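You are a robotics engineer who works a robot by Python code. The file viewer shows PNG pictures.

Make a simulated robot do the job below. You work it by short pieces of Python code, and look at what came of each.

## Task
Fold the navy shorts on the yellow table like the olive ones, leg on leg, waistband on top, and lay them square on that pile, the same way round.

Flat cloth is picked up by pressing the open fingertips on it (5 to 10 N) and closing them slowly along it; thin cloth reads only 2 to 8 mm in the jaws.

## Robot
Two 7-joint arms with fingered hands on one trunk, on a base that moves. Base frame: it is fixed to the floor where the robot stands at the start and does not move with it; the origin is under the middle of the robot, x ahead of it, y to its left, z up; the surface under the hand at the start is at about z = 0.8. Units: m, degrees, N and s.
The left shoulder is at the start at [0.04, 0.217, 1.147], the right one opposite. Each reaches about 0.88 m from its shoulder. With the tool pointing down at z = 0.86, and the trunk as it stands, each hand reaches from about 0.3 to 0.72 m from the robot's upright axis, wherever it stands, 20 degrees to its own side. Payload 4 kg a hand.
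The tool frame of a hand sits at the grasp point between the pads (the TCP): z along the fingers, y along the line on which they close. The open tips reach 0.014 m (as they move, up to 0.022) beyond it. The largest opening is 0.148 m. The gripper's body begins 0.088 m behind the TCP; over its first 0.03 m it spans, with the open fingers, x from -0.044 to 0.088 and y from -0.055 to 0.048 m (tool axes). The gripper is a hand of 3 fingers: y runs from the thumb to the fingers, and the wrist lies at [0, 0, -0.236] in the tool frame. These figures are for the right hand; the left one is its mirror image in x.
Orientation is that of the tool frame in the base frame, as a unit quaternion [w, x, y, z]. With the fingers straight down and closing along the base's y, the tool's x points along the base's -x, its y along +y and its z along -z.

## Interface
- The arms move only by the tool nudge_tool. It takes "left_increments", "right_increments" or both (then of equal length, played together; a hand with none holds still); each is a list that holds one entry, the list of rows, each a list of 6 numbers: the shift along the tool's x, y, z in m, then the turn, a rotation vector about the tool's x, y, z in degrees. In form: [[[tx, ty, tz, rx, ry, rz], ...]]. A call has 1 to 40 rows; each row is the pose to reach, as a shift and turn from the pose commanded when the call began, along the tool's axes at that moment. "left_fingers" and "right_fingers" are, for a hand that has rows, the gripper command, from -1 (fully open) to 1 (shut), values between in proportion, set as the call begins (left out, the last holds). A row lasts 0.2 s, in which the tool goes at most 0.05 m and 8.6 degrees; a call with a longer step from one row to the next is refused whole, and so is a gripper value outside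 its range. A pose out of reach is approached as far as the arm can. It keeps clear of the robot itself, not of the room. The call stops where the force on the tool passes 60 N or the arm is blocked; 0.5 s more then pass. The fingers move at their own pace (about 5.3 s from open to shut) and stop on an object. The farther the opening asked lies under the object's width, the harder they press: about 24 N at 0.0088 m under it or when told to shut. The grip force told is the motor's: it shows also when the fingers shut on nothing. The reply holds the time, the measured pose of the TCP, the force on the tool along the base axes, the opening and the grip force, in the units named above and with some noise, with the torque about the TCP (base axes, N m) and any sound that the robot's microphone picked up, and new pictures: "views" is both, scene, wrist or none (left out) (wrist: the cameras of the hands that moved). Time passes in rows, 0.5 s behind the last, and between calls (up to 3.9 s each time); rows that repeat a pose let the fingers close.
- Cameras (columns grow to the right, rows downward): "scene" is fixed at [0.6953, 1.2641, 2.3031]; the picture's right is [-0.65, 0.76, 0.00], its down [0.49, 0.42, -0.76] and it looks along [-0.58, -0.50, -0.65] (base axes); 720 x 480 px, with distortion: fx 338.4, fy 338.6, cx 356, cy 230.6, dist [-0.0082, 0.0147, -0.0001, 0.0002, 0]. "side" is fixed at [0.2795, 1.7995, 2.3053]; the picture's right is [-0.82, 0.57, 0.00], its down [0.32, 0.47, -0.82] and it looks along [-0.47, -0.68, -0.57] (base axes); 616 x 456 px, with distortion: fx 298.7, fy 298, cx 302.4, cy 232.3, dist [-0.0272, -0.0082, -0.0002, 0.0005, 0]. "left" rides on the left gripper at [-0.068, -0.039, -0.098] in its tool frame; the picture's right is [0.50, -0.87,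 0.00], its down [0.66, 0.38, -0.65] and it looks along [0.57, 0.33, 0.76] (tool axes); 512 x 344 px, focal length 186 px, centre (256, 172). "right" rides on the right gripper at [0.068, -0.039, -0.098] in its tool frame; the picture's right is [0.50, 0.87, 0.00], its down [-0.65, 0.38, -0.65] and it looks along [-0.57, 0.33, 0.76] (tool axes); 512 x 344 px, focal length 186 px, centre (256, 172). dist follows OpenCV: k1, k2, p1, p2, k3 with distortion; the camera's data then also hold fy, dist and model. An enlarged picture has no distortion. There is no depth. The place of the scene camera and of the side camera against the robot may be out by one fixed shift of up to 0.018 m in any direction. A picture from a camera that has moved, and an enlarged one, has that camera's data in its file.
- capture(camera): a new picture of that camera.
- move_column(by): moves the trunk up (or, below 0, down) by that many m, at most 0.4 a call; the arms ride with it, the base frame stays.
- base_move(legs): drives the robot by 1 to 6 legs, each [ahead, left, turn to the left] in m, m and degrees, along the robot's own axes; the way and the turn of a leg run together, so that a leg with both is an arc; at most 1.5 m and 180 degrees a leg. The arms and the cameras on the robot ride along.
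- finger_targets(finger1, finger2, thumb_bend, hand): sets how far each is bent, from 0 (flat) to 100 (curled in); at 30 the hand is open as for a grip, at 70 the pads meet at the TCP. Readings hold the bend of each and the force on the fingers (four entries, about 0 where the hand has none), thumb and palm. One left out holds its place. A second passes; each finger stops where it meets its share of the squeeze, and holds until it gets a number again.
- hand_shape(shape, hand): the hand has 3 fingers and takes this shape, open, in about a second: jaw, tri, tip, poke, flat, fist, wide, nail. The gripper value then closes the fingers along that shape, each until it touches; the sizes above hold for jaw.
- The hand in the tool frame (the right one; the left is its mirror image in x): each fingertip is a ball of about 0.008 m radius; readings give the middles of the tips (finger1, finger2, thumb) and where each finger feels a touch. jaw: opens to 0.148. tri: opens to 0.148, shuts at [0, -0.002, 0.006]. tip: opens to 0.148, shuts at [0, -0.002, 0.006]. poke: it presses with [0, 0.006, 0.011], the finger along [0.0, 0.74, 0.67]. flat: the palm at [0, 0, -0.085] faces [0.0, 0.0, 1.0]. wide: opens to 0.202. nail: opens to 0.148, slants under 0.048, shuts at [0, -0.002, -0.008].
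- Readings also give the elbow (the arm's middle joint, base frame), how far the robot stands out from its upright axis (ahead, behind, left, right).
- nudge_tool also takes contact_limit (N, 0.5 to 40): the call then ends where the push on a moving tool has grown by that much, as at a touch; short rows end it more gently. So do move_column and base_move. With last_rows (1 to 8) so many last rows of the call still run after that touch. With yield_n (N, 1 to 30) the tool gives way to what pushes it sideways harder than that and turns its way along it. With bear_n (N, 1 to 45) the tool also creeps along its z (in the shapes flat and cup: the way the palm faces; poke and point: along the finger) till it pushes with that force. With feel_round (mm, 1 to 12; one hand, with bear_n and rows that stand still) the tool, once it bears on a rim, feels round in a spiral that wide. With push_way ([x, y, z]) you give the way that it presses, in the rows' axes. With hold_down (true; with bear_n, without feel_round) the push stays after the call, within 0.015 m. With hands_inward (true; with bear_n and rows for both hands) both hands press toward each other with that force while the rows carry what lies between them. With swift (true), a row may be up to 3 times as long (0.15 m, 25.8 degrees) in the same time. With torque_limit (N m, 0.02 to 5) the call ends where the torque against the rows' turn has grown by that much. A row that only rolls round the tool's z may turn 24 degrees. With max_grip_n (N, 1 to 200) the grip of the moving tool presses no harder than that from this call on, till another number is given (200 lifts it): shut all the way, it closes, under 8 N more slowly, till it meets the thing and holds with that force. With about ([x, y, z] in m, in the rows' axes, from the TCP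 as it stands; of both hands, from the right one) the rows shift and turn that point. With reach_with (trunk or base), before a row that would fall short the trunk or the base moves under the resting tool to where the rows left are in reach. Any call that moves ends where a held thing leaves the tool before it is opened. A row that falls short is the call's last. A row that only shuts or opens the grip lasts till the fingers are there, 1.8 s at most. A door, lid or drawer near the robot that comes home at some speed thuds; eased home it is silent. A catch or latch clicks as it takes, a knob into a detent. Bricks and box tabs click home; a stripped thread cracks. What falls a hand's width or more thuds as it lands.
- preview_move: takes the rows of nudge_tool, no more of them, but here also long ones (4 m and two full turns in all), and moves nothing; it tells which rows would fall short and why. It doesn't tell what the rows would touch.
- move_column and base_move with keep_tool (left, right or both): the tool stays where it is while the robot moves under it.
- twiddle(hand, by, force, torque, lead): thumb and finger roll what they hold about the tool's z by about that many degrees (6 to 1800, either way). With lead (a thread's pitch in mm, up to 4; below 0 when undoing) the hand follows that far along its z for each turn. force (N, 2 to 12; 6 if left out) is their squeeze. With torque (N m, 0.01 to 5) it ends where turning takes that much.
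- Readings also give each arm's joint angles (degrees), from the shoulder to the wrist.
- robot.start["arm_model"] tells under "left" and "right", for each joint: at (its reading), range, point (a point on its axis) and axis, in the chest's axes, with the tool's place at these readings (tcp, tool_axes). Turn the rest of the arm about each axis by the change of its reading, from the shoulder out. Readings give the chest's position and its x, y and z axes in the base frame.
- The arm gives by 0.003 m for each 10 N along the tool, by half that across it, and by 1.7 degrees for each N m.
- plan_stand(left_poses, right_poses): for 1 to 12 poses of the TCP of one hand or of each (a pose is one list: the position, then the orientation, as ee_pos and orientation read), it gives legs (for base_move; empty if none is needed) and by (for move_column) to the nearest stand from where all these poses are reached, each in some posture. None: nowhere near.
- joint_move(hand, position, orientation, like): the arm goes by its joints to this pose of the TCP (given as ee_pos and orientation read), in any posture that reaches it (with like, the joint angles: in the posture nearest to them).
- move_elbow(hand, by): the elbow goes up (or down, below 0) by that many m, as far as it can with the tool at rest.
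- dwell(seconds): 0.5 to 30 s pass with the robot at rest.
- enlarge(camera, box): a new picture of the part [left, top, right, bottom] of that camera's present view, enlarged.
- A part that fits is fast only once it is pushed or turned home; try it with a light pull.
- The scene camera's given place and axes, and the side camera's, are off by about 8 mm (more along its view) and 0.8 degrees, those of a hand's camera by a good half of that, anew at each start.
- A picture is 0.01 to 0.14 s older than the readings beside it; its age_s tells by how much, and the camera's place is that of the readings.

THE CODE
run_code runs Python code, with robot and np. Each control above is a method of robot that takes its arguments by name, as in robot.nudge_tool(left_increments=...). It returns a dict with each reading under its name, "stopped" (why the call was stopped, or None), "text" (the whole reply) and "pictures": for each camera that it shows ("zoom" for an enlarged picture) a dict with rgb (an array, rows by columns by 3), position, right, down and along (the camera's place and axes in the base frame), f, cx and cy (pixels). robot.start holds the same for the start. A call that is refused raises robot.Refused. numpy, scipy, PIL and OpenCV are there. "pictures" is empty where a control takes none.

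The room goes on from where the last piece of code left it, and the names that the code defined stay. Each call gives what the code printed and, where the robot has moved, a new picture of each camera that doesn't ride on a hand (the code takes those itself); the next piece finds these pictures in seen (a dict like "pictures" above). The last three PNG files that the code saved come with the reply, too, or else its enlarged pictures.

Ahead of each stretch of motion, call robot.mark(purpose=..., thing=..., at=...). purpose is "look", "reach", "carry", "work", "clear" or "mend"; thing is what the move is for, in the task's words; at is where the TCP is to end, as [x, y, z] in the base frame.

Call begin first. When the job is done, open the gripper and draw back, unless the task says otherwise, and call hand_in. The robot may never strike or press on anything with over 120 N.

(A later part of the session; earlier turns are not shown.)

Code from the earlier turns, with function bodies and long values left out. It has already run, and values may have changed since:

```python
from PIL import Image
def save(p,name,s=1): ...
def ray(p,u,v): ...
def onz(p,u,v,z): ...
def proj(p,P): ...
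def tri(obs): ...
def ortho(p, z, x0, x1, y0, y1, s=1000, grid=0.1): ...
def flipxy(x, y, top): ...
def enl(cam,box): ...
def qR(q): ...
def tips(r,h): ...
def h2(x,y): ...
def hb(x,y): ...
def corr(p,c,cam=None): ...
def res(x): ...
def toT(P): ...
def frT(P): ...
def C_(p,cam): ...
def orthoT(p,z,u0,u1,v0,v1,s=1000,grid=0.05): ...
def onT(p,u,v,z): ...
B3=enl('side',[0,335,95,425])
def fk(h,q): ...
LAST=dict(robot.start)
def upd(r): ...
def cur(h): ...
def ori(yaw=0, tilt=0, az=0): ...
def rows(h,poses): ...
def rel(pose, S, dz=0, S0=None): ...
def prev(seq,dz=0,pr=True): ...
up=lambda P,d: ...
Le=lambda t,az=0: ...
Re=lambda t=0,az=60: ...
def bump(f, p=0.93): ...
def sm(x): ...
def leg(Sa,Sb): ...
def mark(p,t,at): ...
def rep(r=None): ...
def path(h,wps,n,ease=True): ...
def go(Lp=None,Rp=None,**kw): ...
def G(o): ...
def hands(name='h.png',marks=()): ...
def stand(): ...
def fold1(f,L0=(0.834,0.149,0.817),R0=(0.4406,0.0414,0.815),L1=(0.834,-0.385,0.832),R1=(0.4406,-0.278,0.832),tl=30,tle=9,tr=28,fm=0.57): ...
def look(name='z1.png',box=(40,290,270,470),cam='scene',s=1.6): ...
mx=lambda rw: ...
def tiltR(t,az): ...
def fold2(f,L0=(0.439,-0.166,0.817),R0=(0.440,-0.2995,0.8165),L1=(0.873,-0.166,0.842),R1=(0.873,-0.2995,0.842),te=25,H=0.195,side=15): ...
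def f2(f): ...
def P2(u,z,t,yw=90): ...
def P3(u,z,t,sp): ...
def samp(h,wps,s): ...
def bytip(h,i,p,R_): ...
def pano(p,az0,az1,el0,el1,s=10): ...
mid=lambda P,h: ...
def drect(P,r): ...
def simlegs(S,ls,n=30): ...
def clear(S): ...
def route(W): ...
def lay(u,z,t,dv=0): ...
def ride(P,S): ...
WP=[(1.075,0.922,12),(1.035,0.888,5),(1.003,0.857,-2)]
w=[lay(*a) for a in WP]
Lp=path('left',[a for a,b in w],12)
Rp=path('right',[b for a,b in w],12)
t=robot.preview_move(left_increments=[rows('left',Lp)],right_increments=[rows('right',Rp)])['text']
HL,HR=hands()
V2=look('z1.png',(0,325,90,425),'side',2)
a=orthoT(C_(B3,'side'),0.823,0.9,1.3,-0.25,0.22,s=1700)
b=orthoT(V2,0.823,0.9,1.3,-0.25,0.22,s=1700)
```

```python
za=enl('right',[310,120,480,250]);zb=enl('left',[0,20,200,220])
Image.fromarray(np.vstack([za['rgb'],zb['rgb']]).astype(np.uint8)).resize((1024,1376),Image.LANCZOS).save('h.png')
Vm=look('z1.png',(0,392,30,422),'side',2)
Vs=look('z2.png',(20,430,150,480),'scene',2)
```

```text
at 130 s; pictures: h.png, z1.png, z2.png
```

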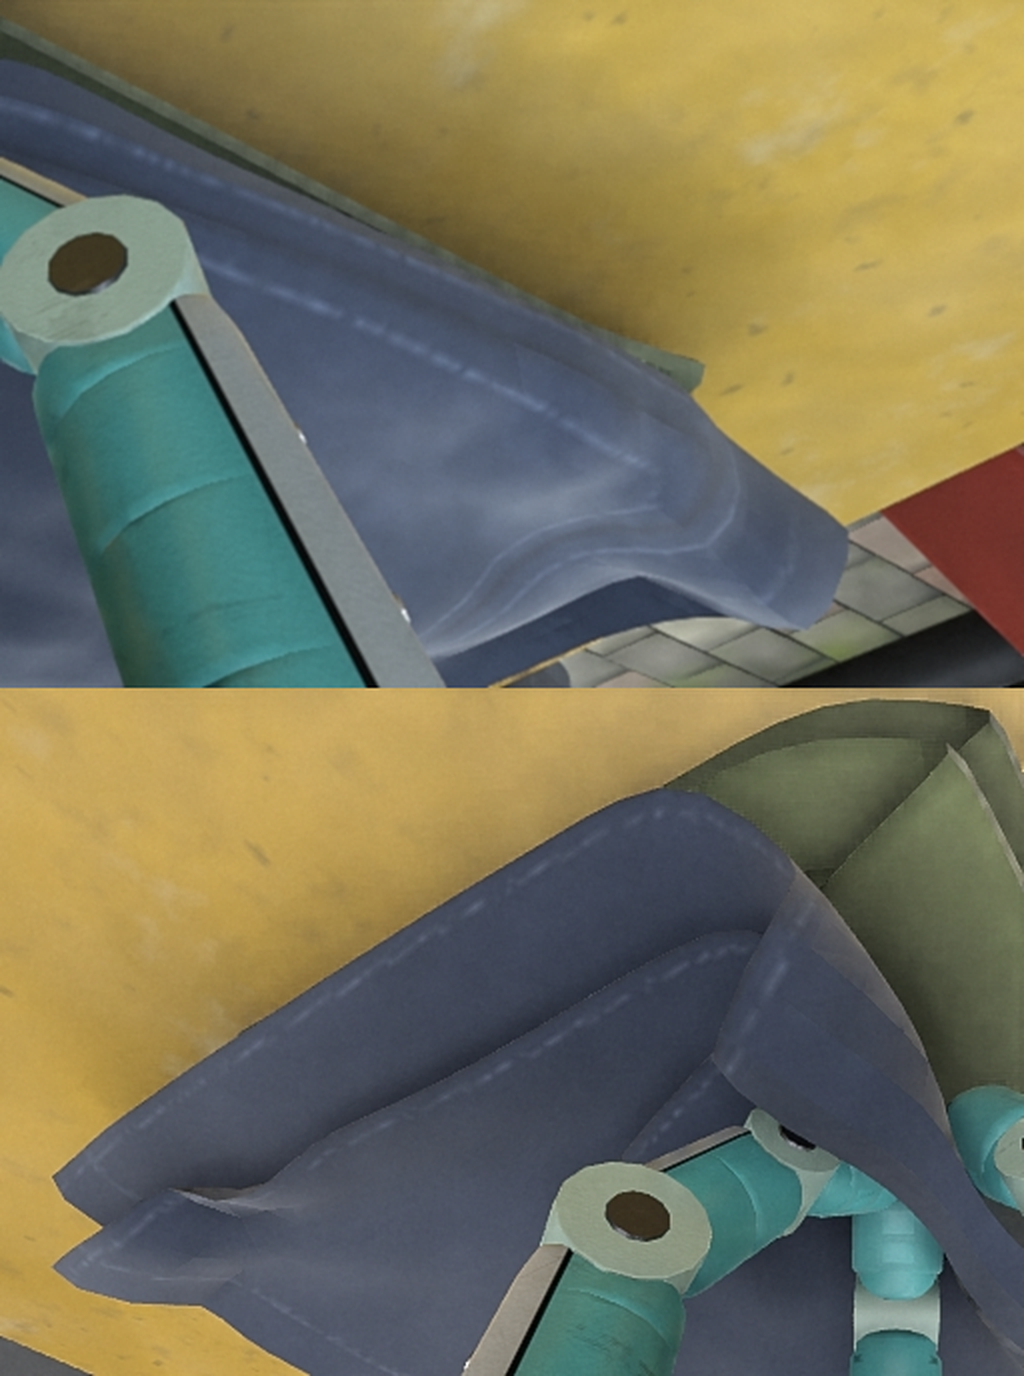

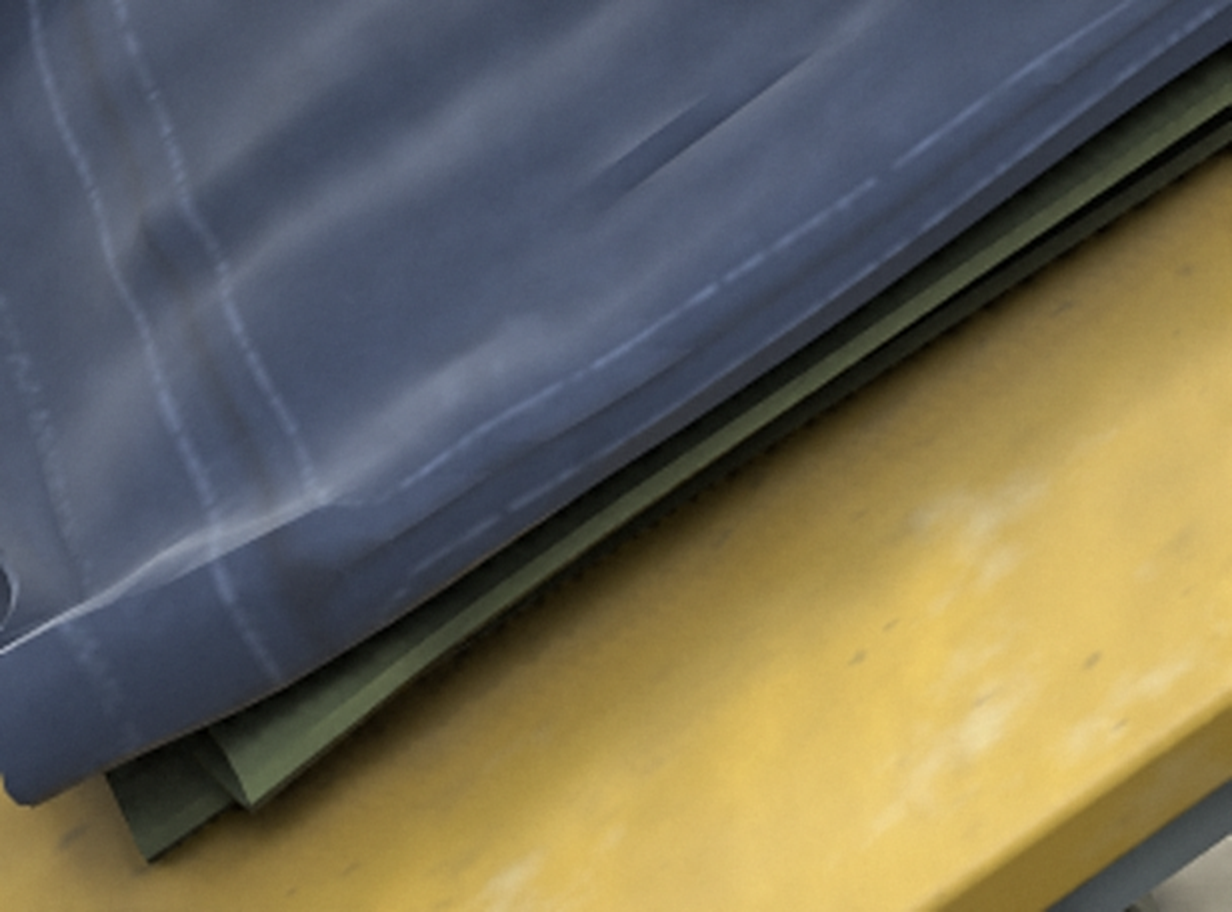

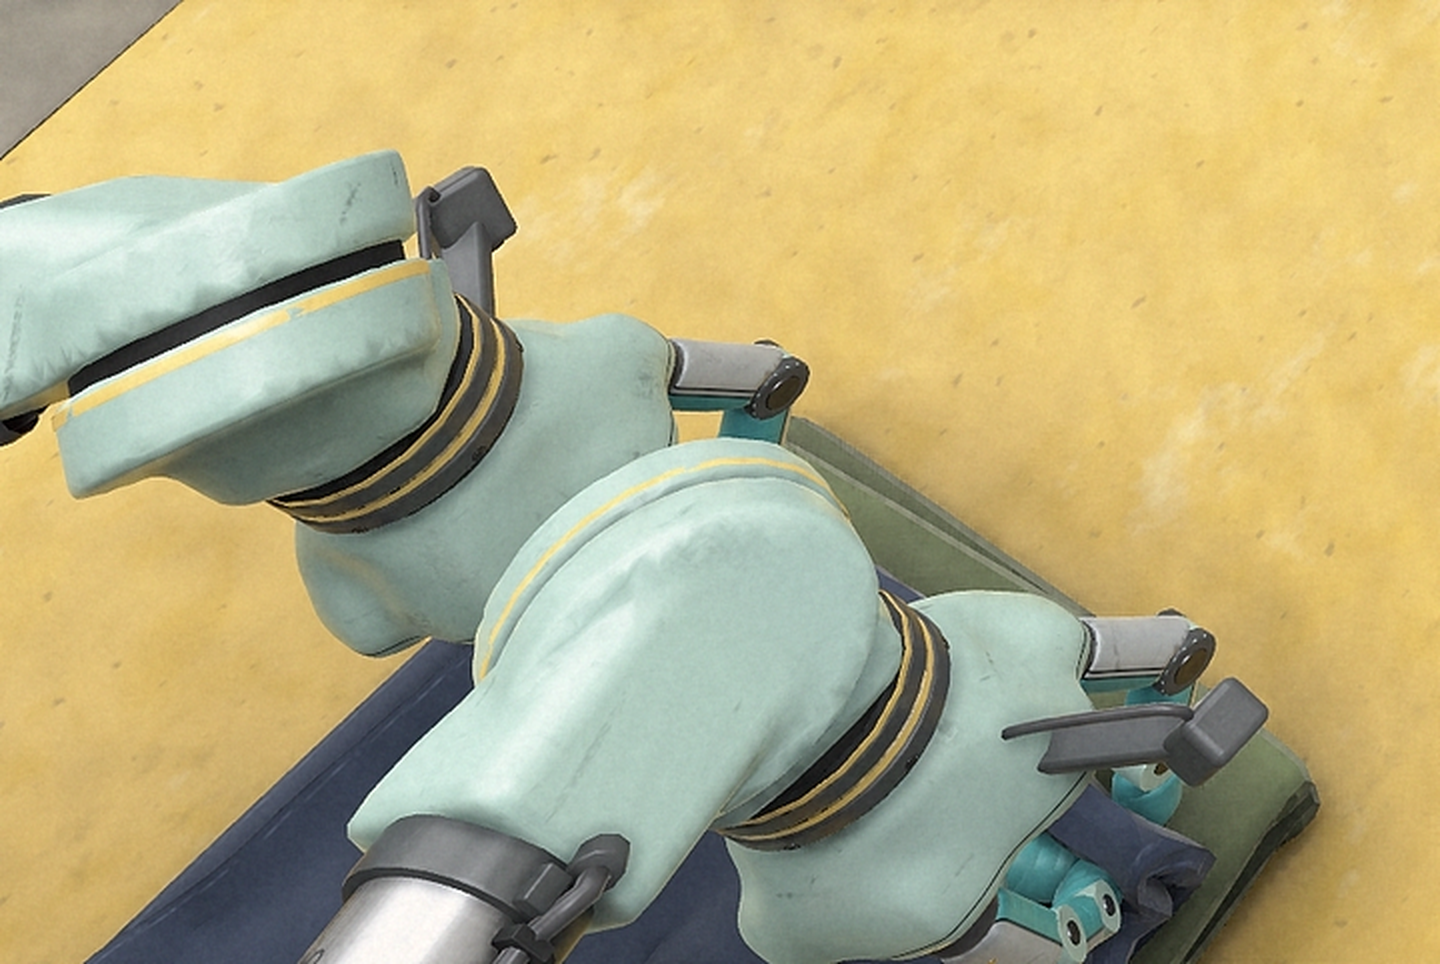

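```python
mark('clear','folded navy shorts, on the olive pile',(0.982,0.1035,0.86))
w=[lay(0.999,0.856,-3),lay(0.99,0.857,-8),lay(0.98,0.859,-14)]
s=np.array([0,0.03,0.08,0.16,0.26,0.38,0.5,0.63,0.76,0.89,1.0])
Lp=samp('left',[a for a,b in w],s);Rp=samp('right',[b for a,b in w],s)
t=robot.preview_move(left_increments=[rows('left',Lp)],right_increments=[rows('right',Rp)])['text'];print(t)
if 'every row' in t: r=go(Lp,Rp,left_fingers=G(0.07),right_fingers=G(0.07))
print(np.round([toT(t_) for h in('left','right') for t_ in tips(LAST,h)],4))
HL,HR=hands()
V2=look('z1.png',(0,325,90,425),'side',2)
```

```text
every row is in reach
left fingertips at the last pose, as now bent (base frame): [[0.961, 0.204, 0.855], [0.958, 0.213, 0.855], [0.941, 0.202, 0.86]]
right fingertips at the last pose, as now bent (base frame): [[0.905, 0.394, 0.854], [0.908, 0.385, 0.854], [0.886, 0.386, 0.859]]
t 133.1 stand [   1.587   -0.249 -194.896] chest z 1.1486
left [ 0.9775 -0.0886  0.8583] z-axis [-0.24  0.   -0.97] F [0.2, -0.7, 0.7] open 0.0711 grip 0.0 q [85.9, 3.7, -94.4, 63.0, -134.4, 96.2, 46.0]
right [0.983  0.1034 0.8581] z-axis [-0.24  0.01 -0.97] F [0.7, 0.0, 0.2] open 0.0707 grip 0.0 q [90.1, 25.3, -102.9, 64.6, -112.9, 77.6, 5.6]
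[[ 0.9967 -0.1255  0.8477]
 [ 0.9974 -0.0515  0.8463]
 [ 0.934  -0.0888  0.8616]
 [ 1.0033  0.1402  0.8466]
 [ 1.0021  0.0649  0.8472]
 [ 0.9398  0.1041  0.8629]]
at 136 s; pictures: scene, side, h.png, z1.png
```

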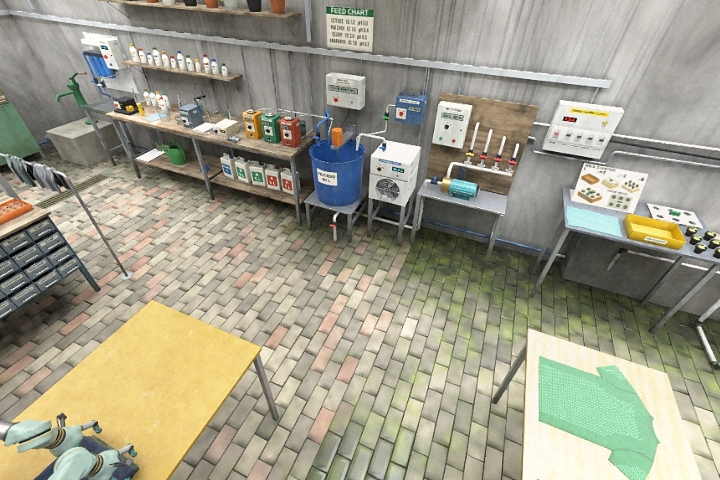

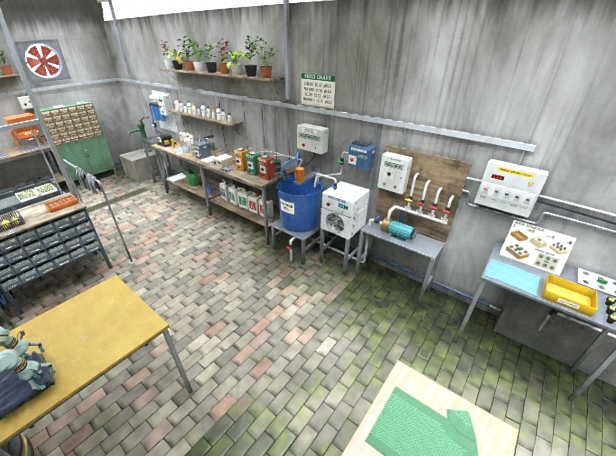

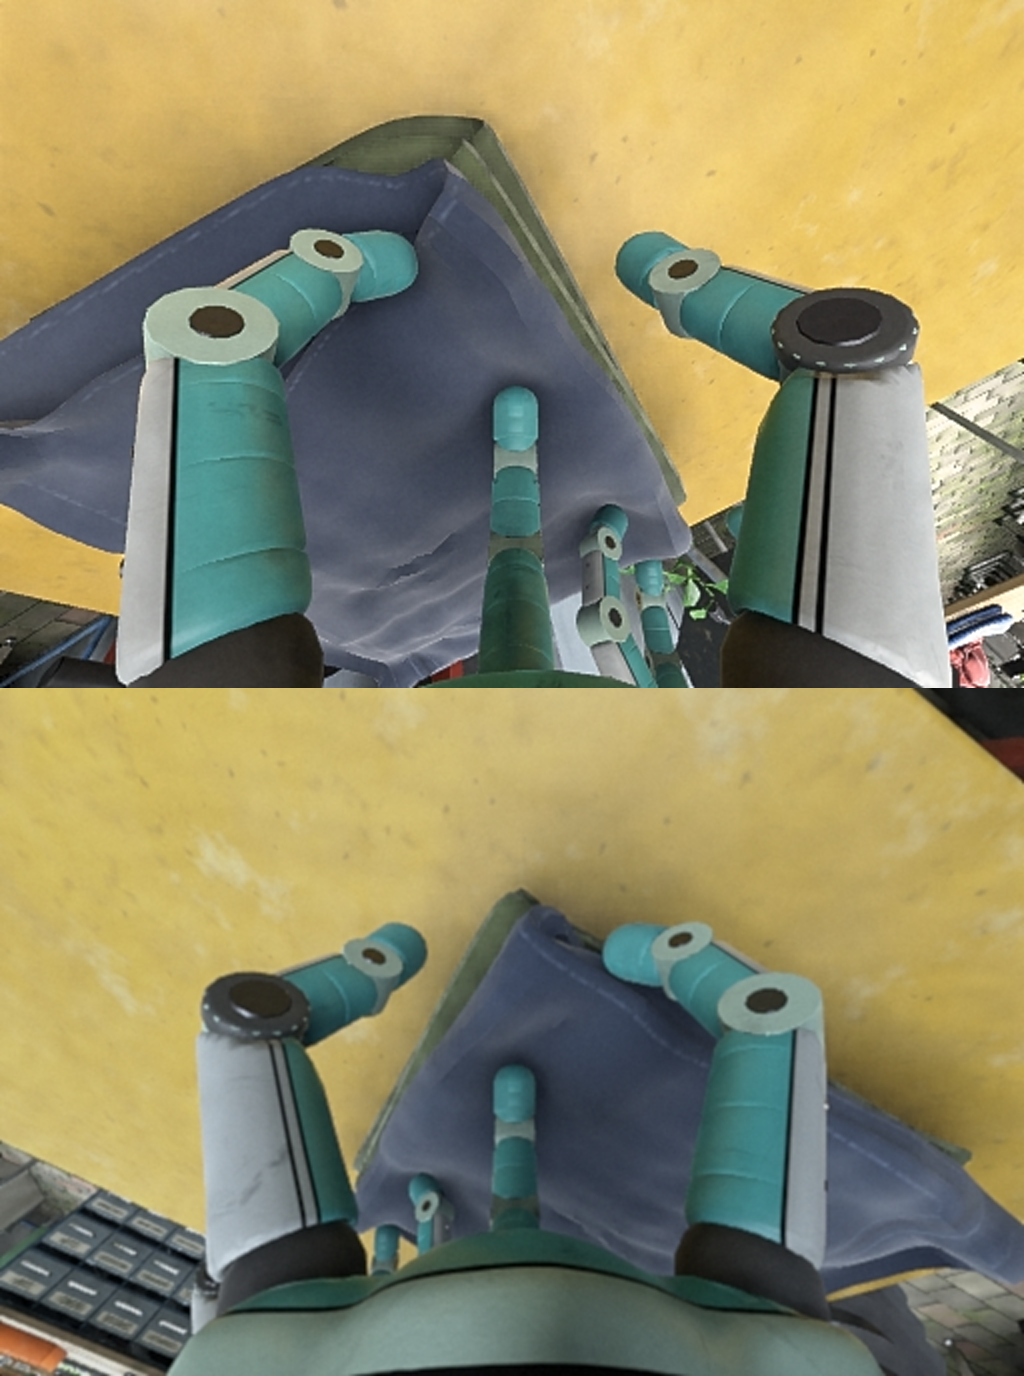

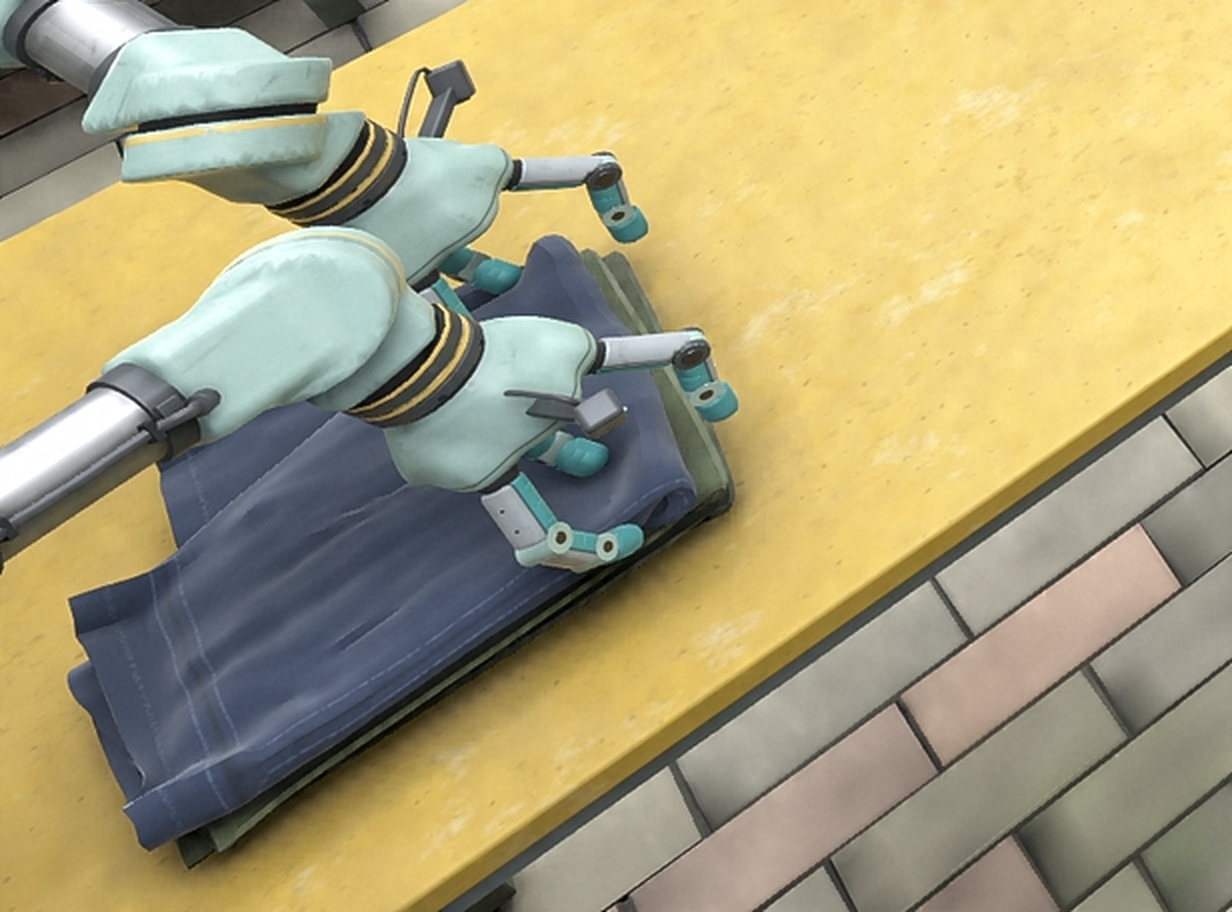

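```python
mark('clear','folded navy shorts, on the olive pile',(1.03,0.10,1.06))
pl,rl=cur('left');pr,rr=cur('right')
Lp=path('left',[(pl+[0,0,0.04],rl),((1.03,-0.17,1.06),ori(-91,0,0))],12)
Rp=path('right',[(pr+[0,0,0.04],rr),((1.03,0.10,1.06),ori(-91,0,0))],12)
t=robot.preview_move(left_increments=[rows('left',Lp)],right_increments=[rows('right',Rp)])['text'];print(t)
if 'every row' in t: r=go(Lp,Rp,left_fingers=-1,right_fingers=-1)
HL,HR=hands()
V2=look('z1.png',(0,340,80,420),'side',2)
Image.fromarray(np.hstack([orthoT(HL,0.838,0.9,1.3,-0.22,0.22,s=1700),orthoT(HR,0.838,0.9,1.3,-0.22,0.22,s=1700)])).save('o.png')
```

```text
every row is in reach
left fingertips at the last pose, as now bent (base frame): [[1.066, 0.117, 1.054], [1.045, 0.188, 1.055], [0.993, 0.134, 1.054]]
right fingertips at the last pose, as now bent (base frame): [[0.963, 0.445, 1.054], [0.984, 0.374, 1.054], [0.912, 0.391, 1.054]]
t 139.5 stand [   1.587   -0.249 -194.896] chest z 1.1486
left [ 1.0307 -0.17    1.06  ] z-axis [ 0.  0. -1.] F [0.3, 0.5, -0.5] open 0.1473 grip 0.1 q [107.4, 15.4, -91.9, 73.2, -115.9, 120.1, 31.5]
right [1.0299 0.1014 1.0603] z-axis [ 0.  0. -1.] F [-0.4, -0.1, 0.2] open 0.1466 grip 0.0 q [112.5, 19.7, -110.9, 53.6, -102.9, 113.1, -20.5]
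at 140 s; pictures: scene, side, h.png, z1.png, o.png
```

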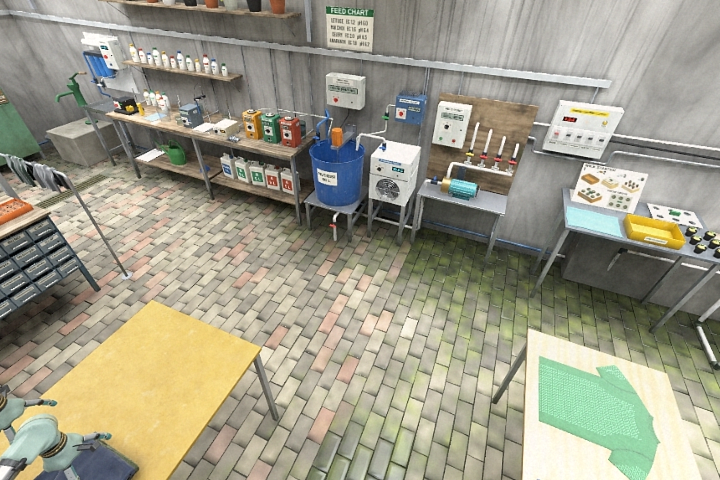

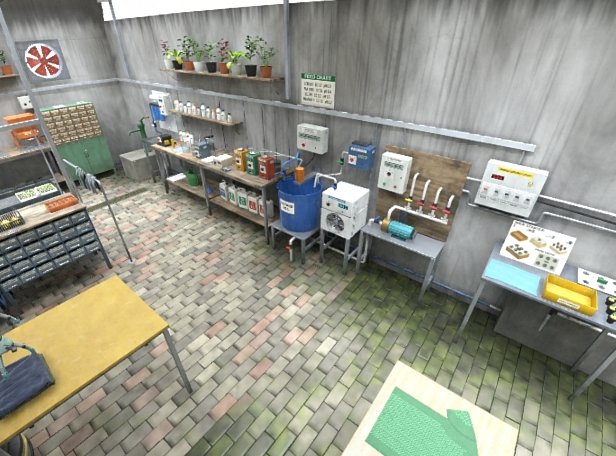

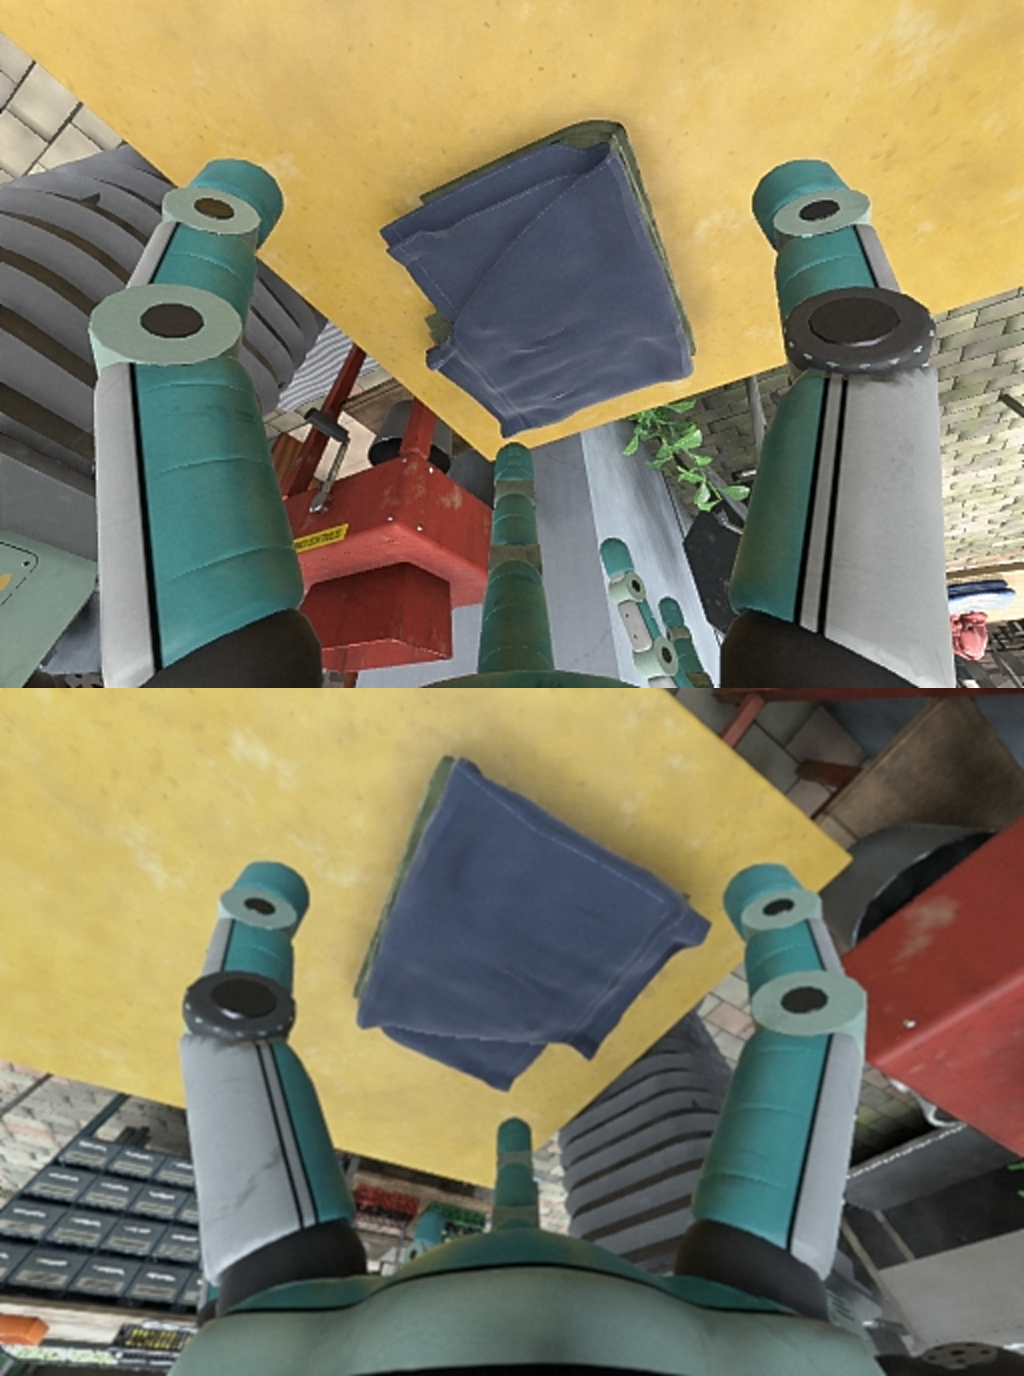

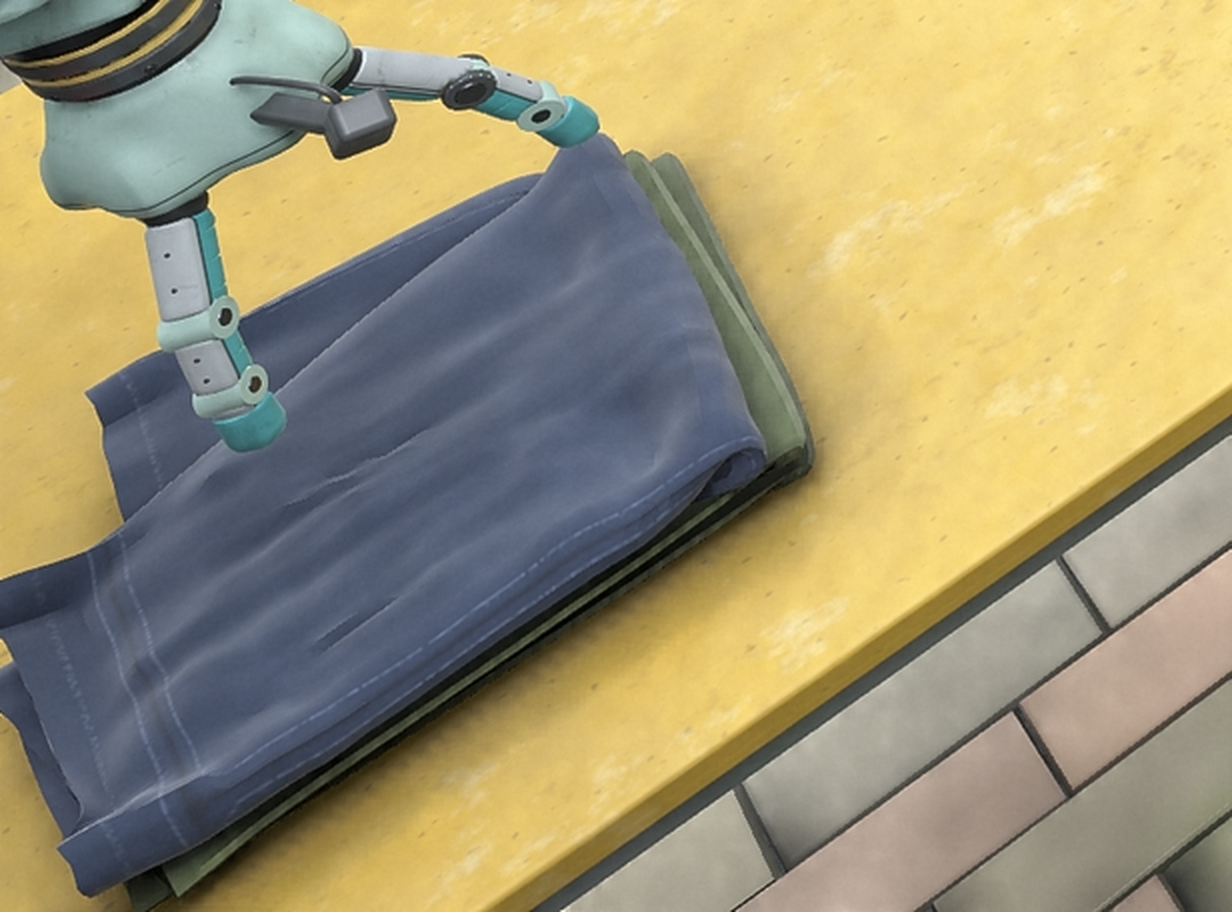

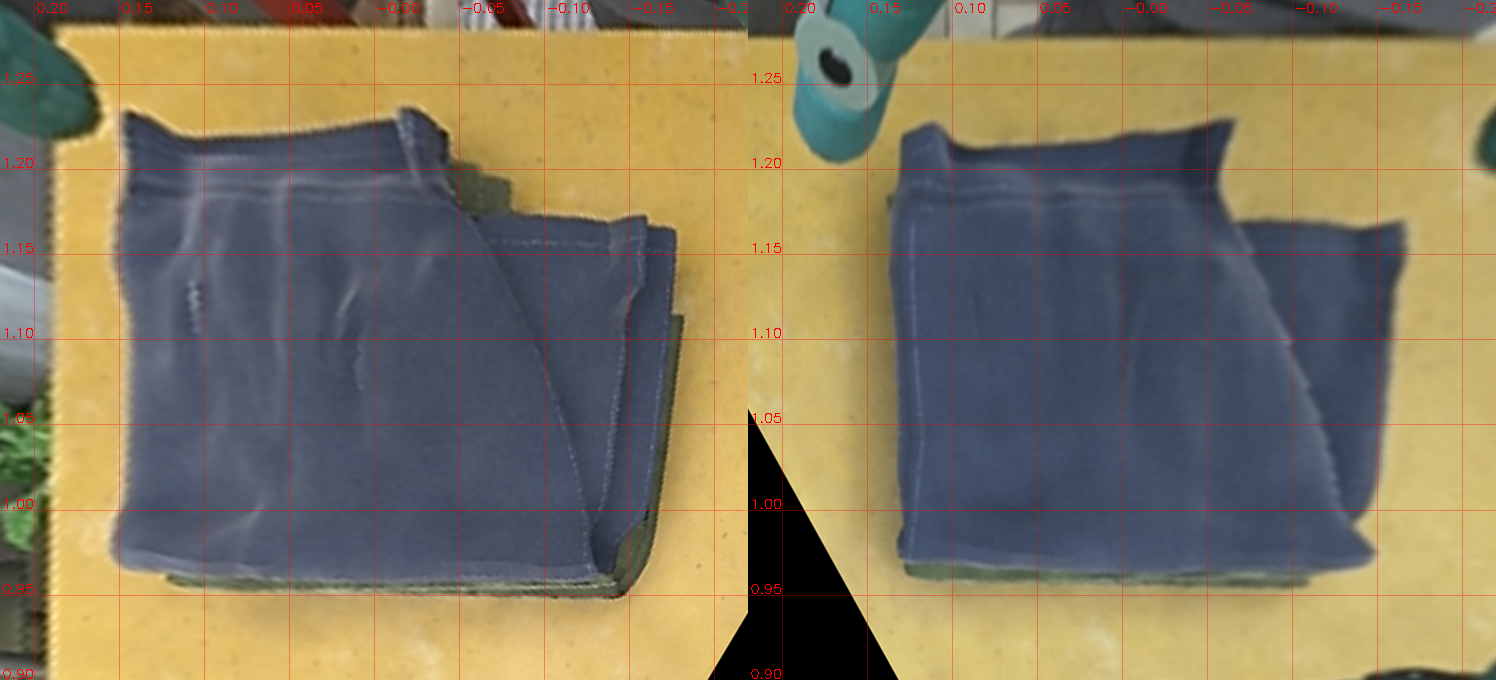

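```python
from PIL import Image
for cam in ["scene","left","right"]:
    r = robot.capture(camera=cam)
    p = r["pictures"][cam]
    im = Image.fromarray(p["rgb"])
    im = im.resize((im.width*2, im.height*2), Image.LANCZOS)
    im.save(f"final_{cam}.png")
print(r["text"][:1200])
```

```text
taken
at 140 s; pictures: final_scene.png, final_left.png, final_right.png
```

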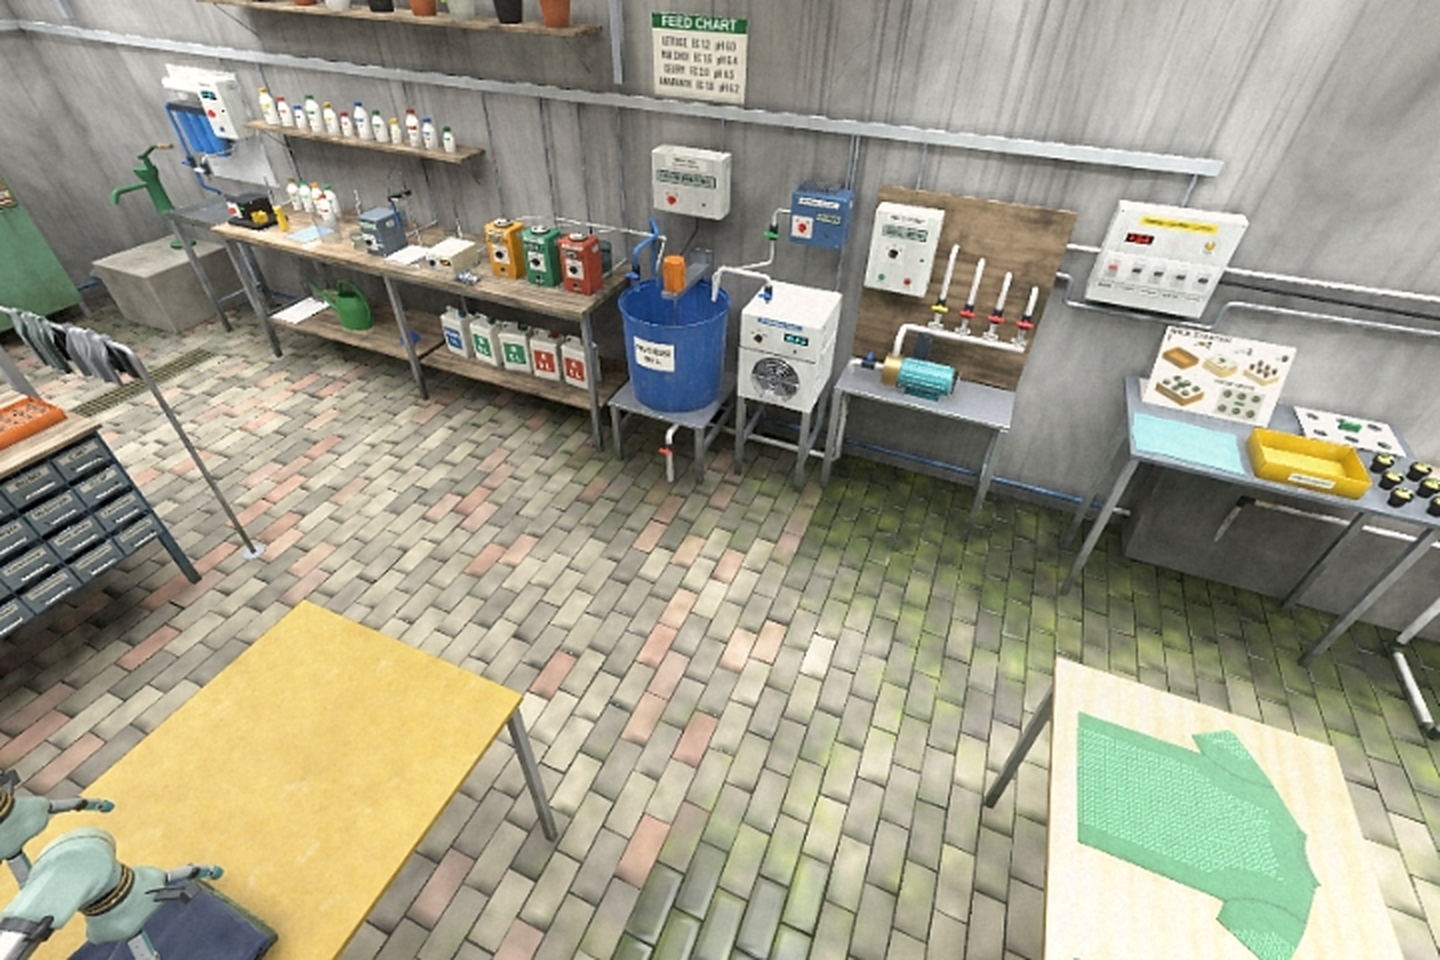

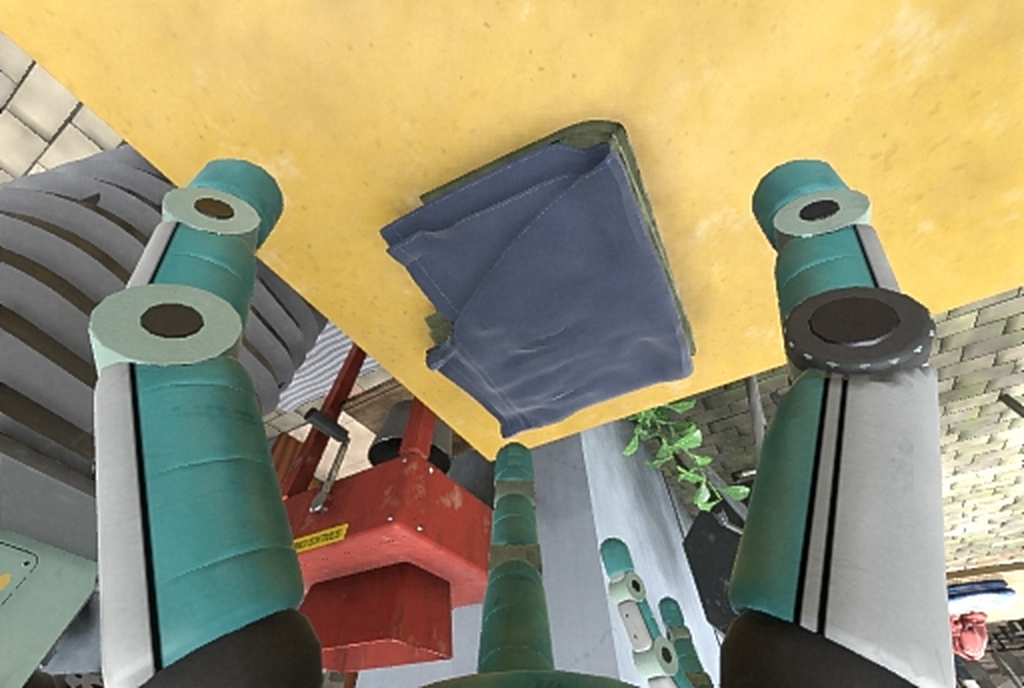

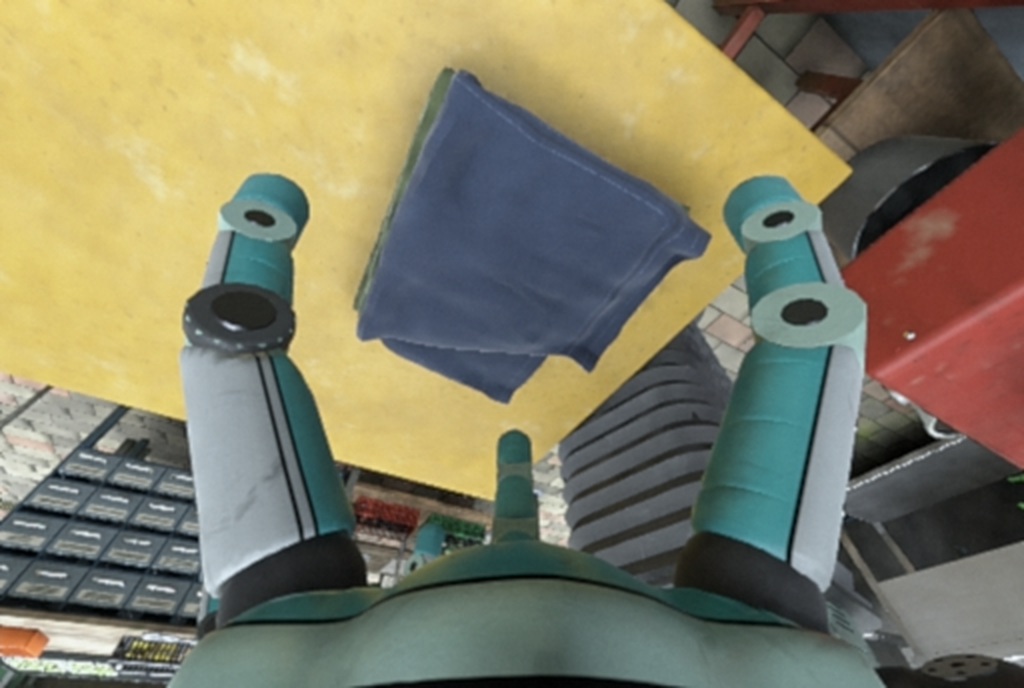

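Request:
hand_in()

```text
Handed in.
```

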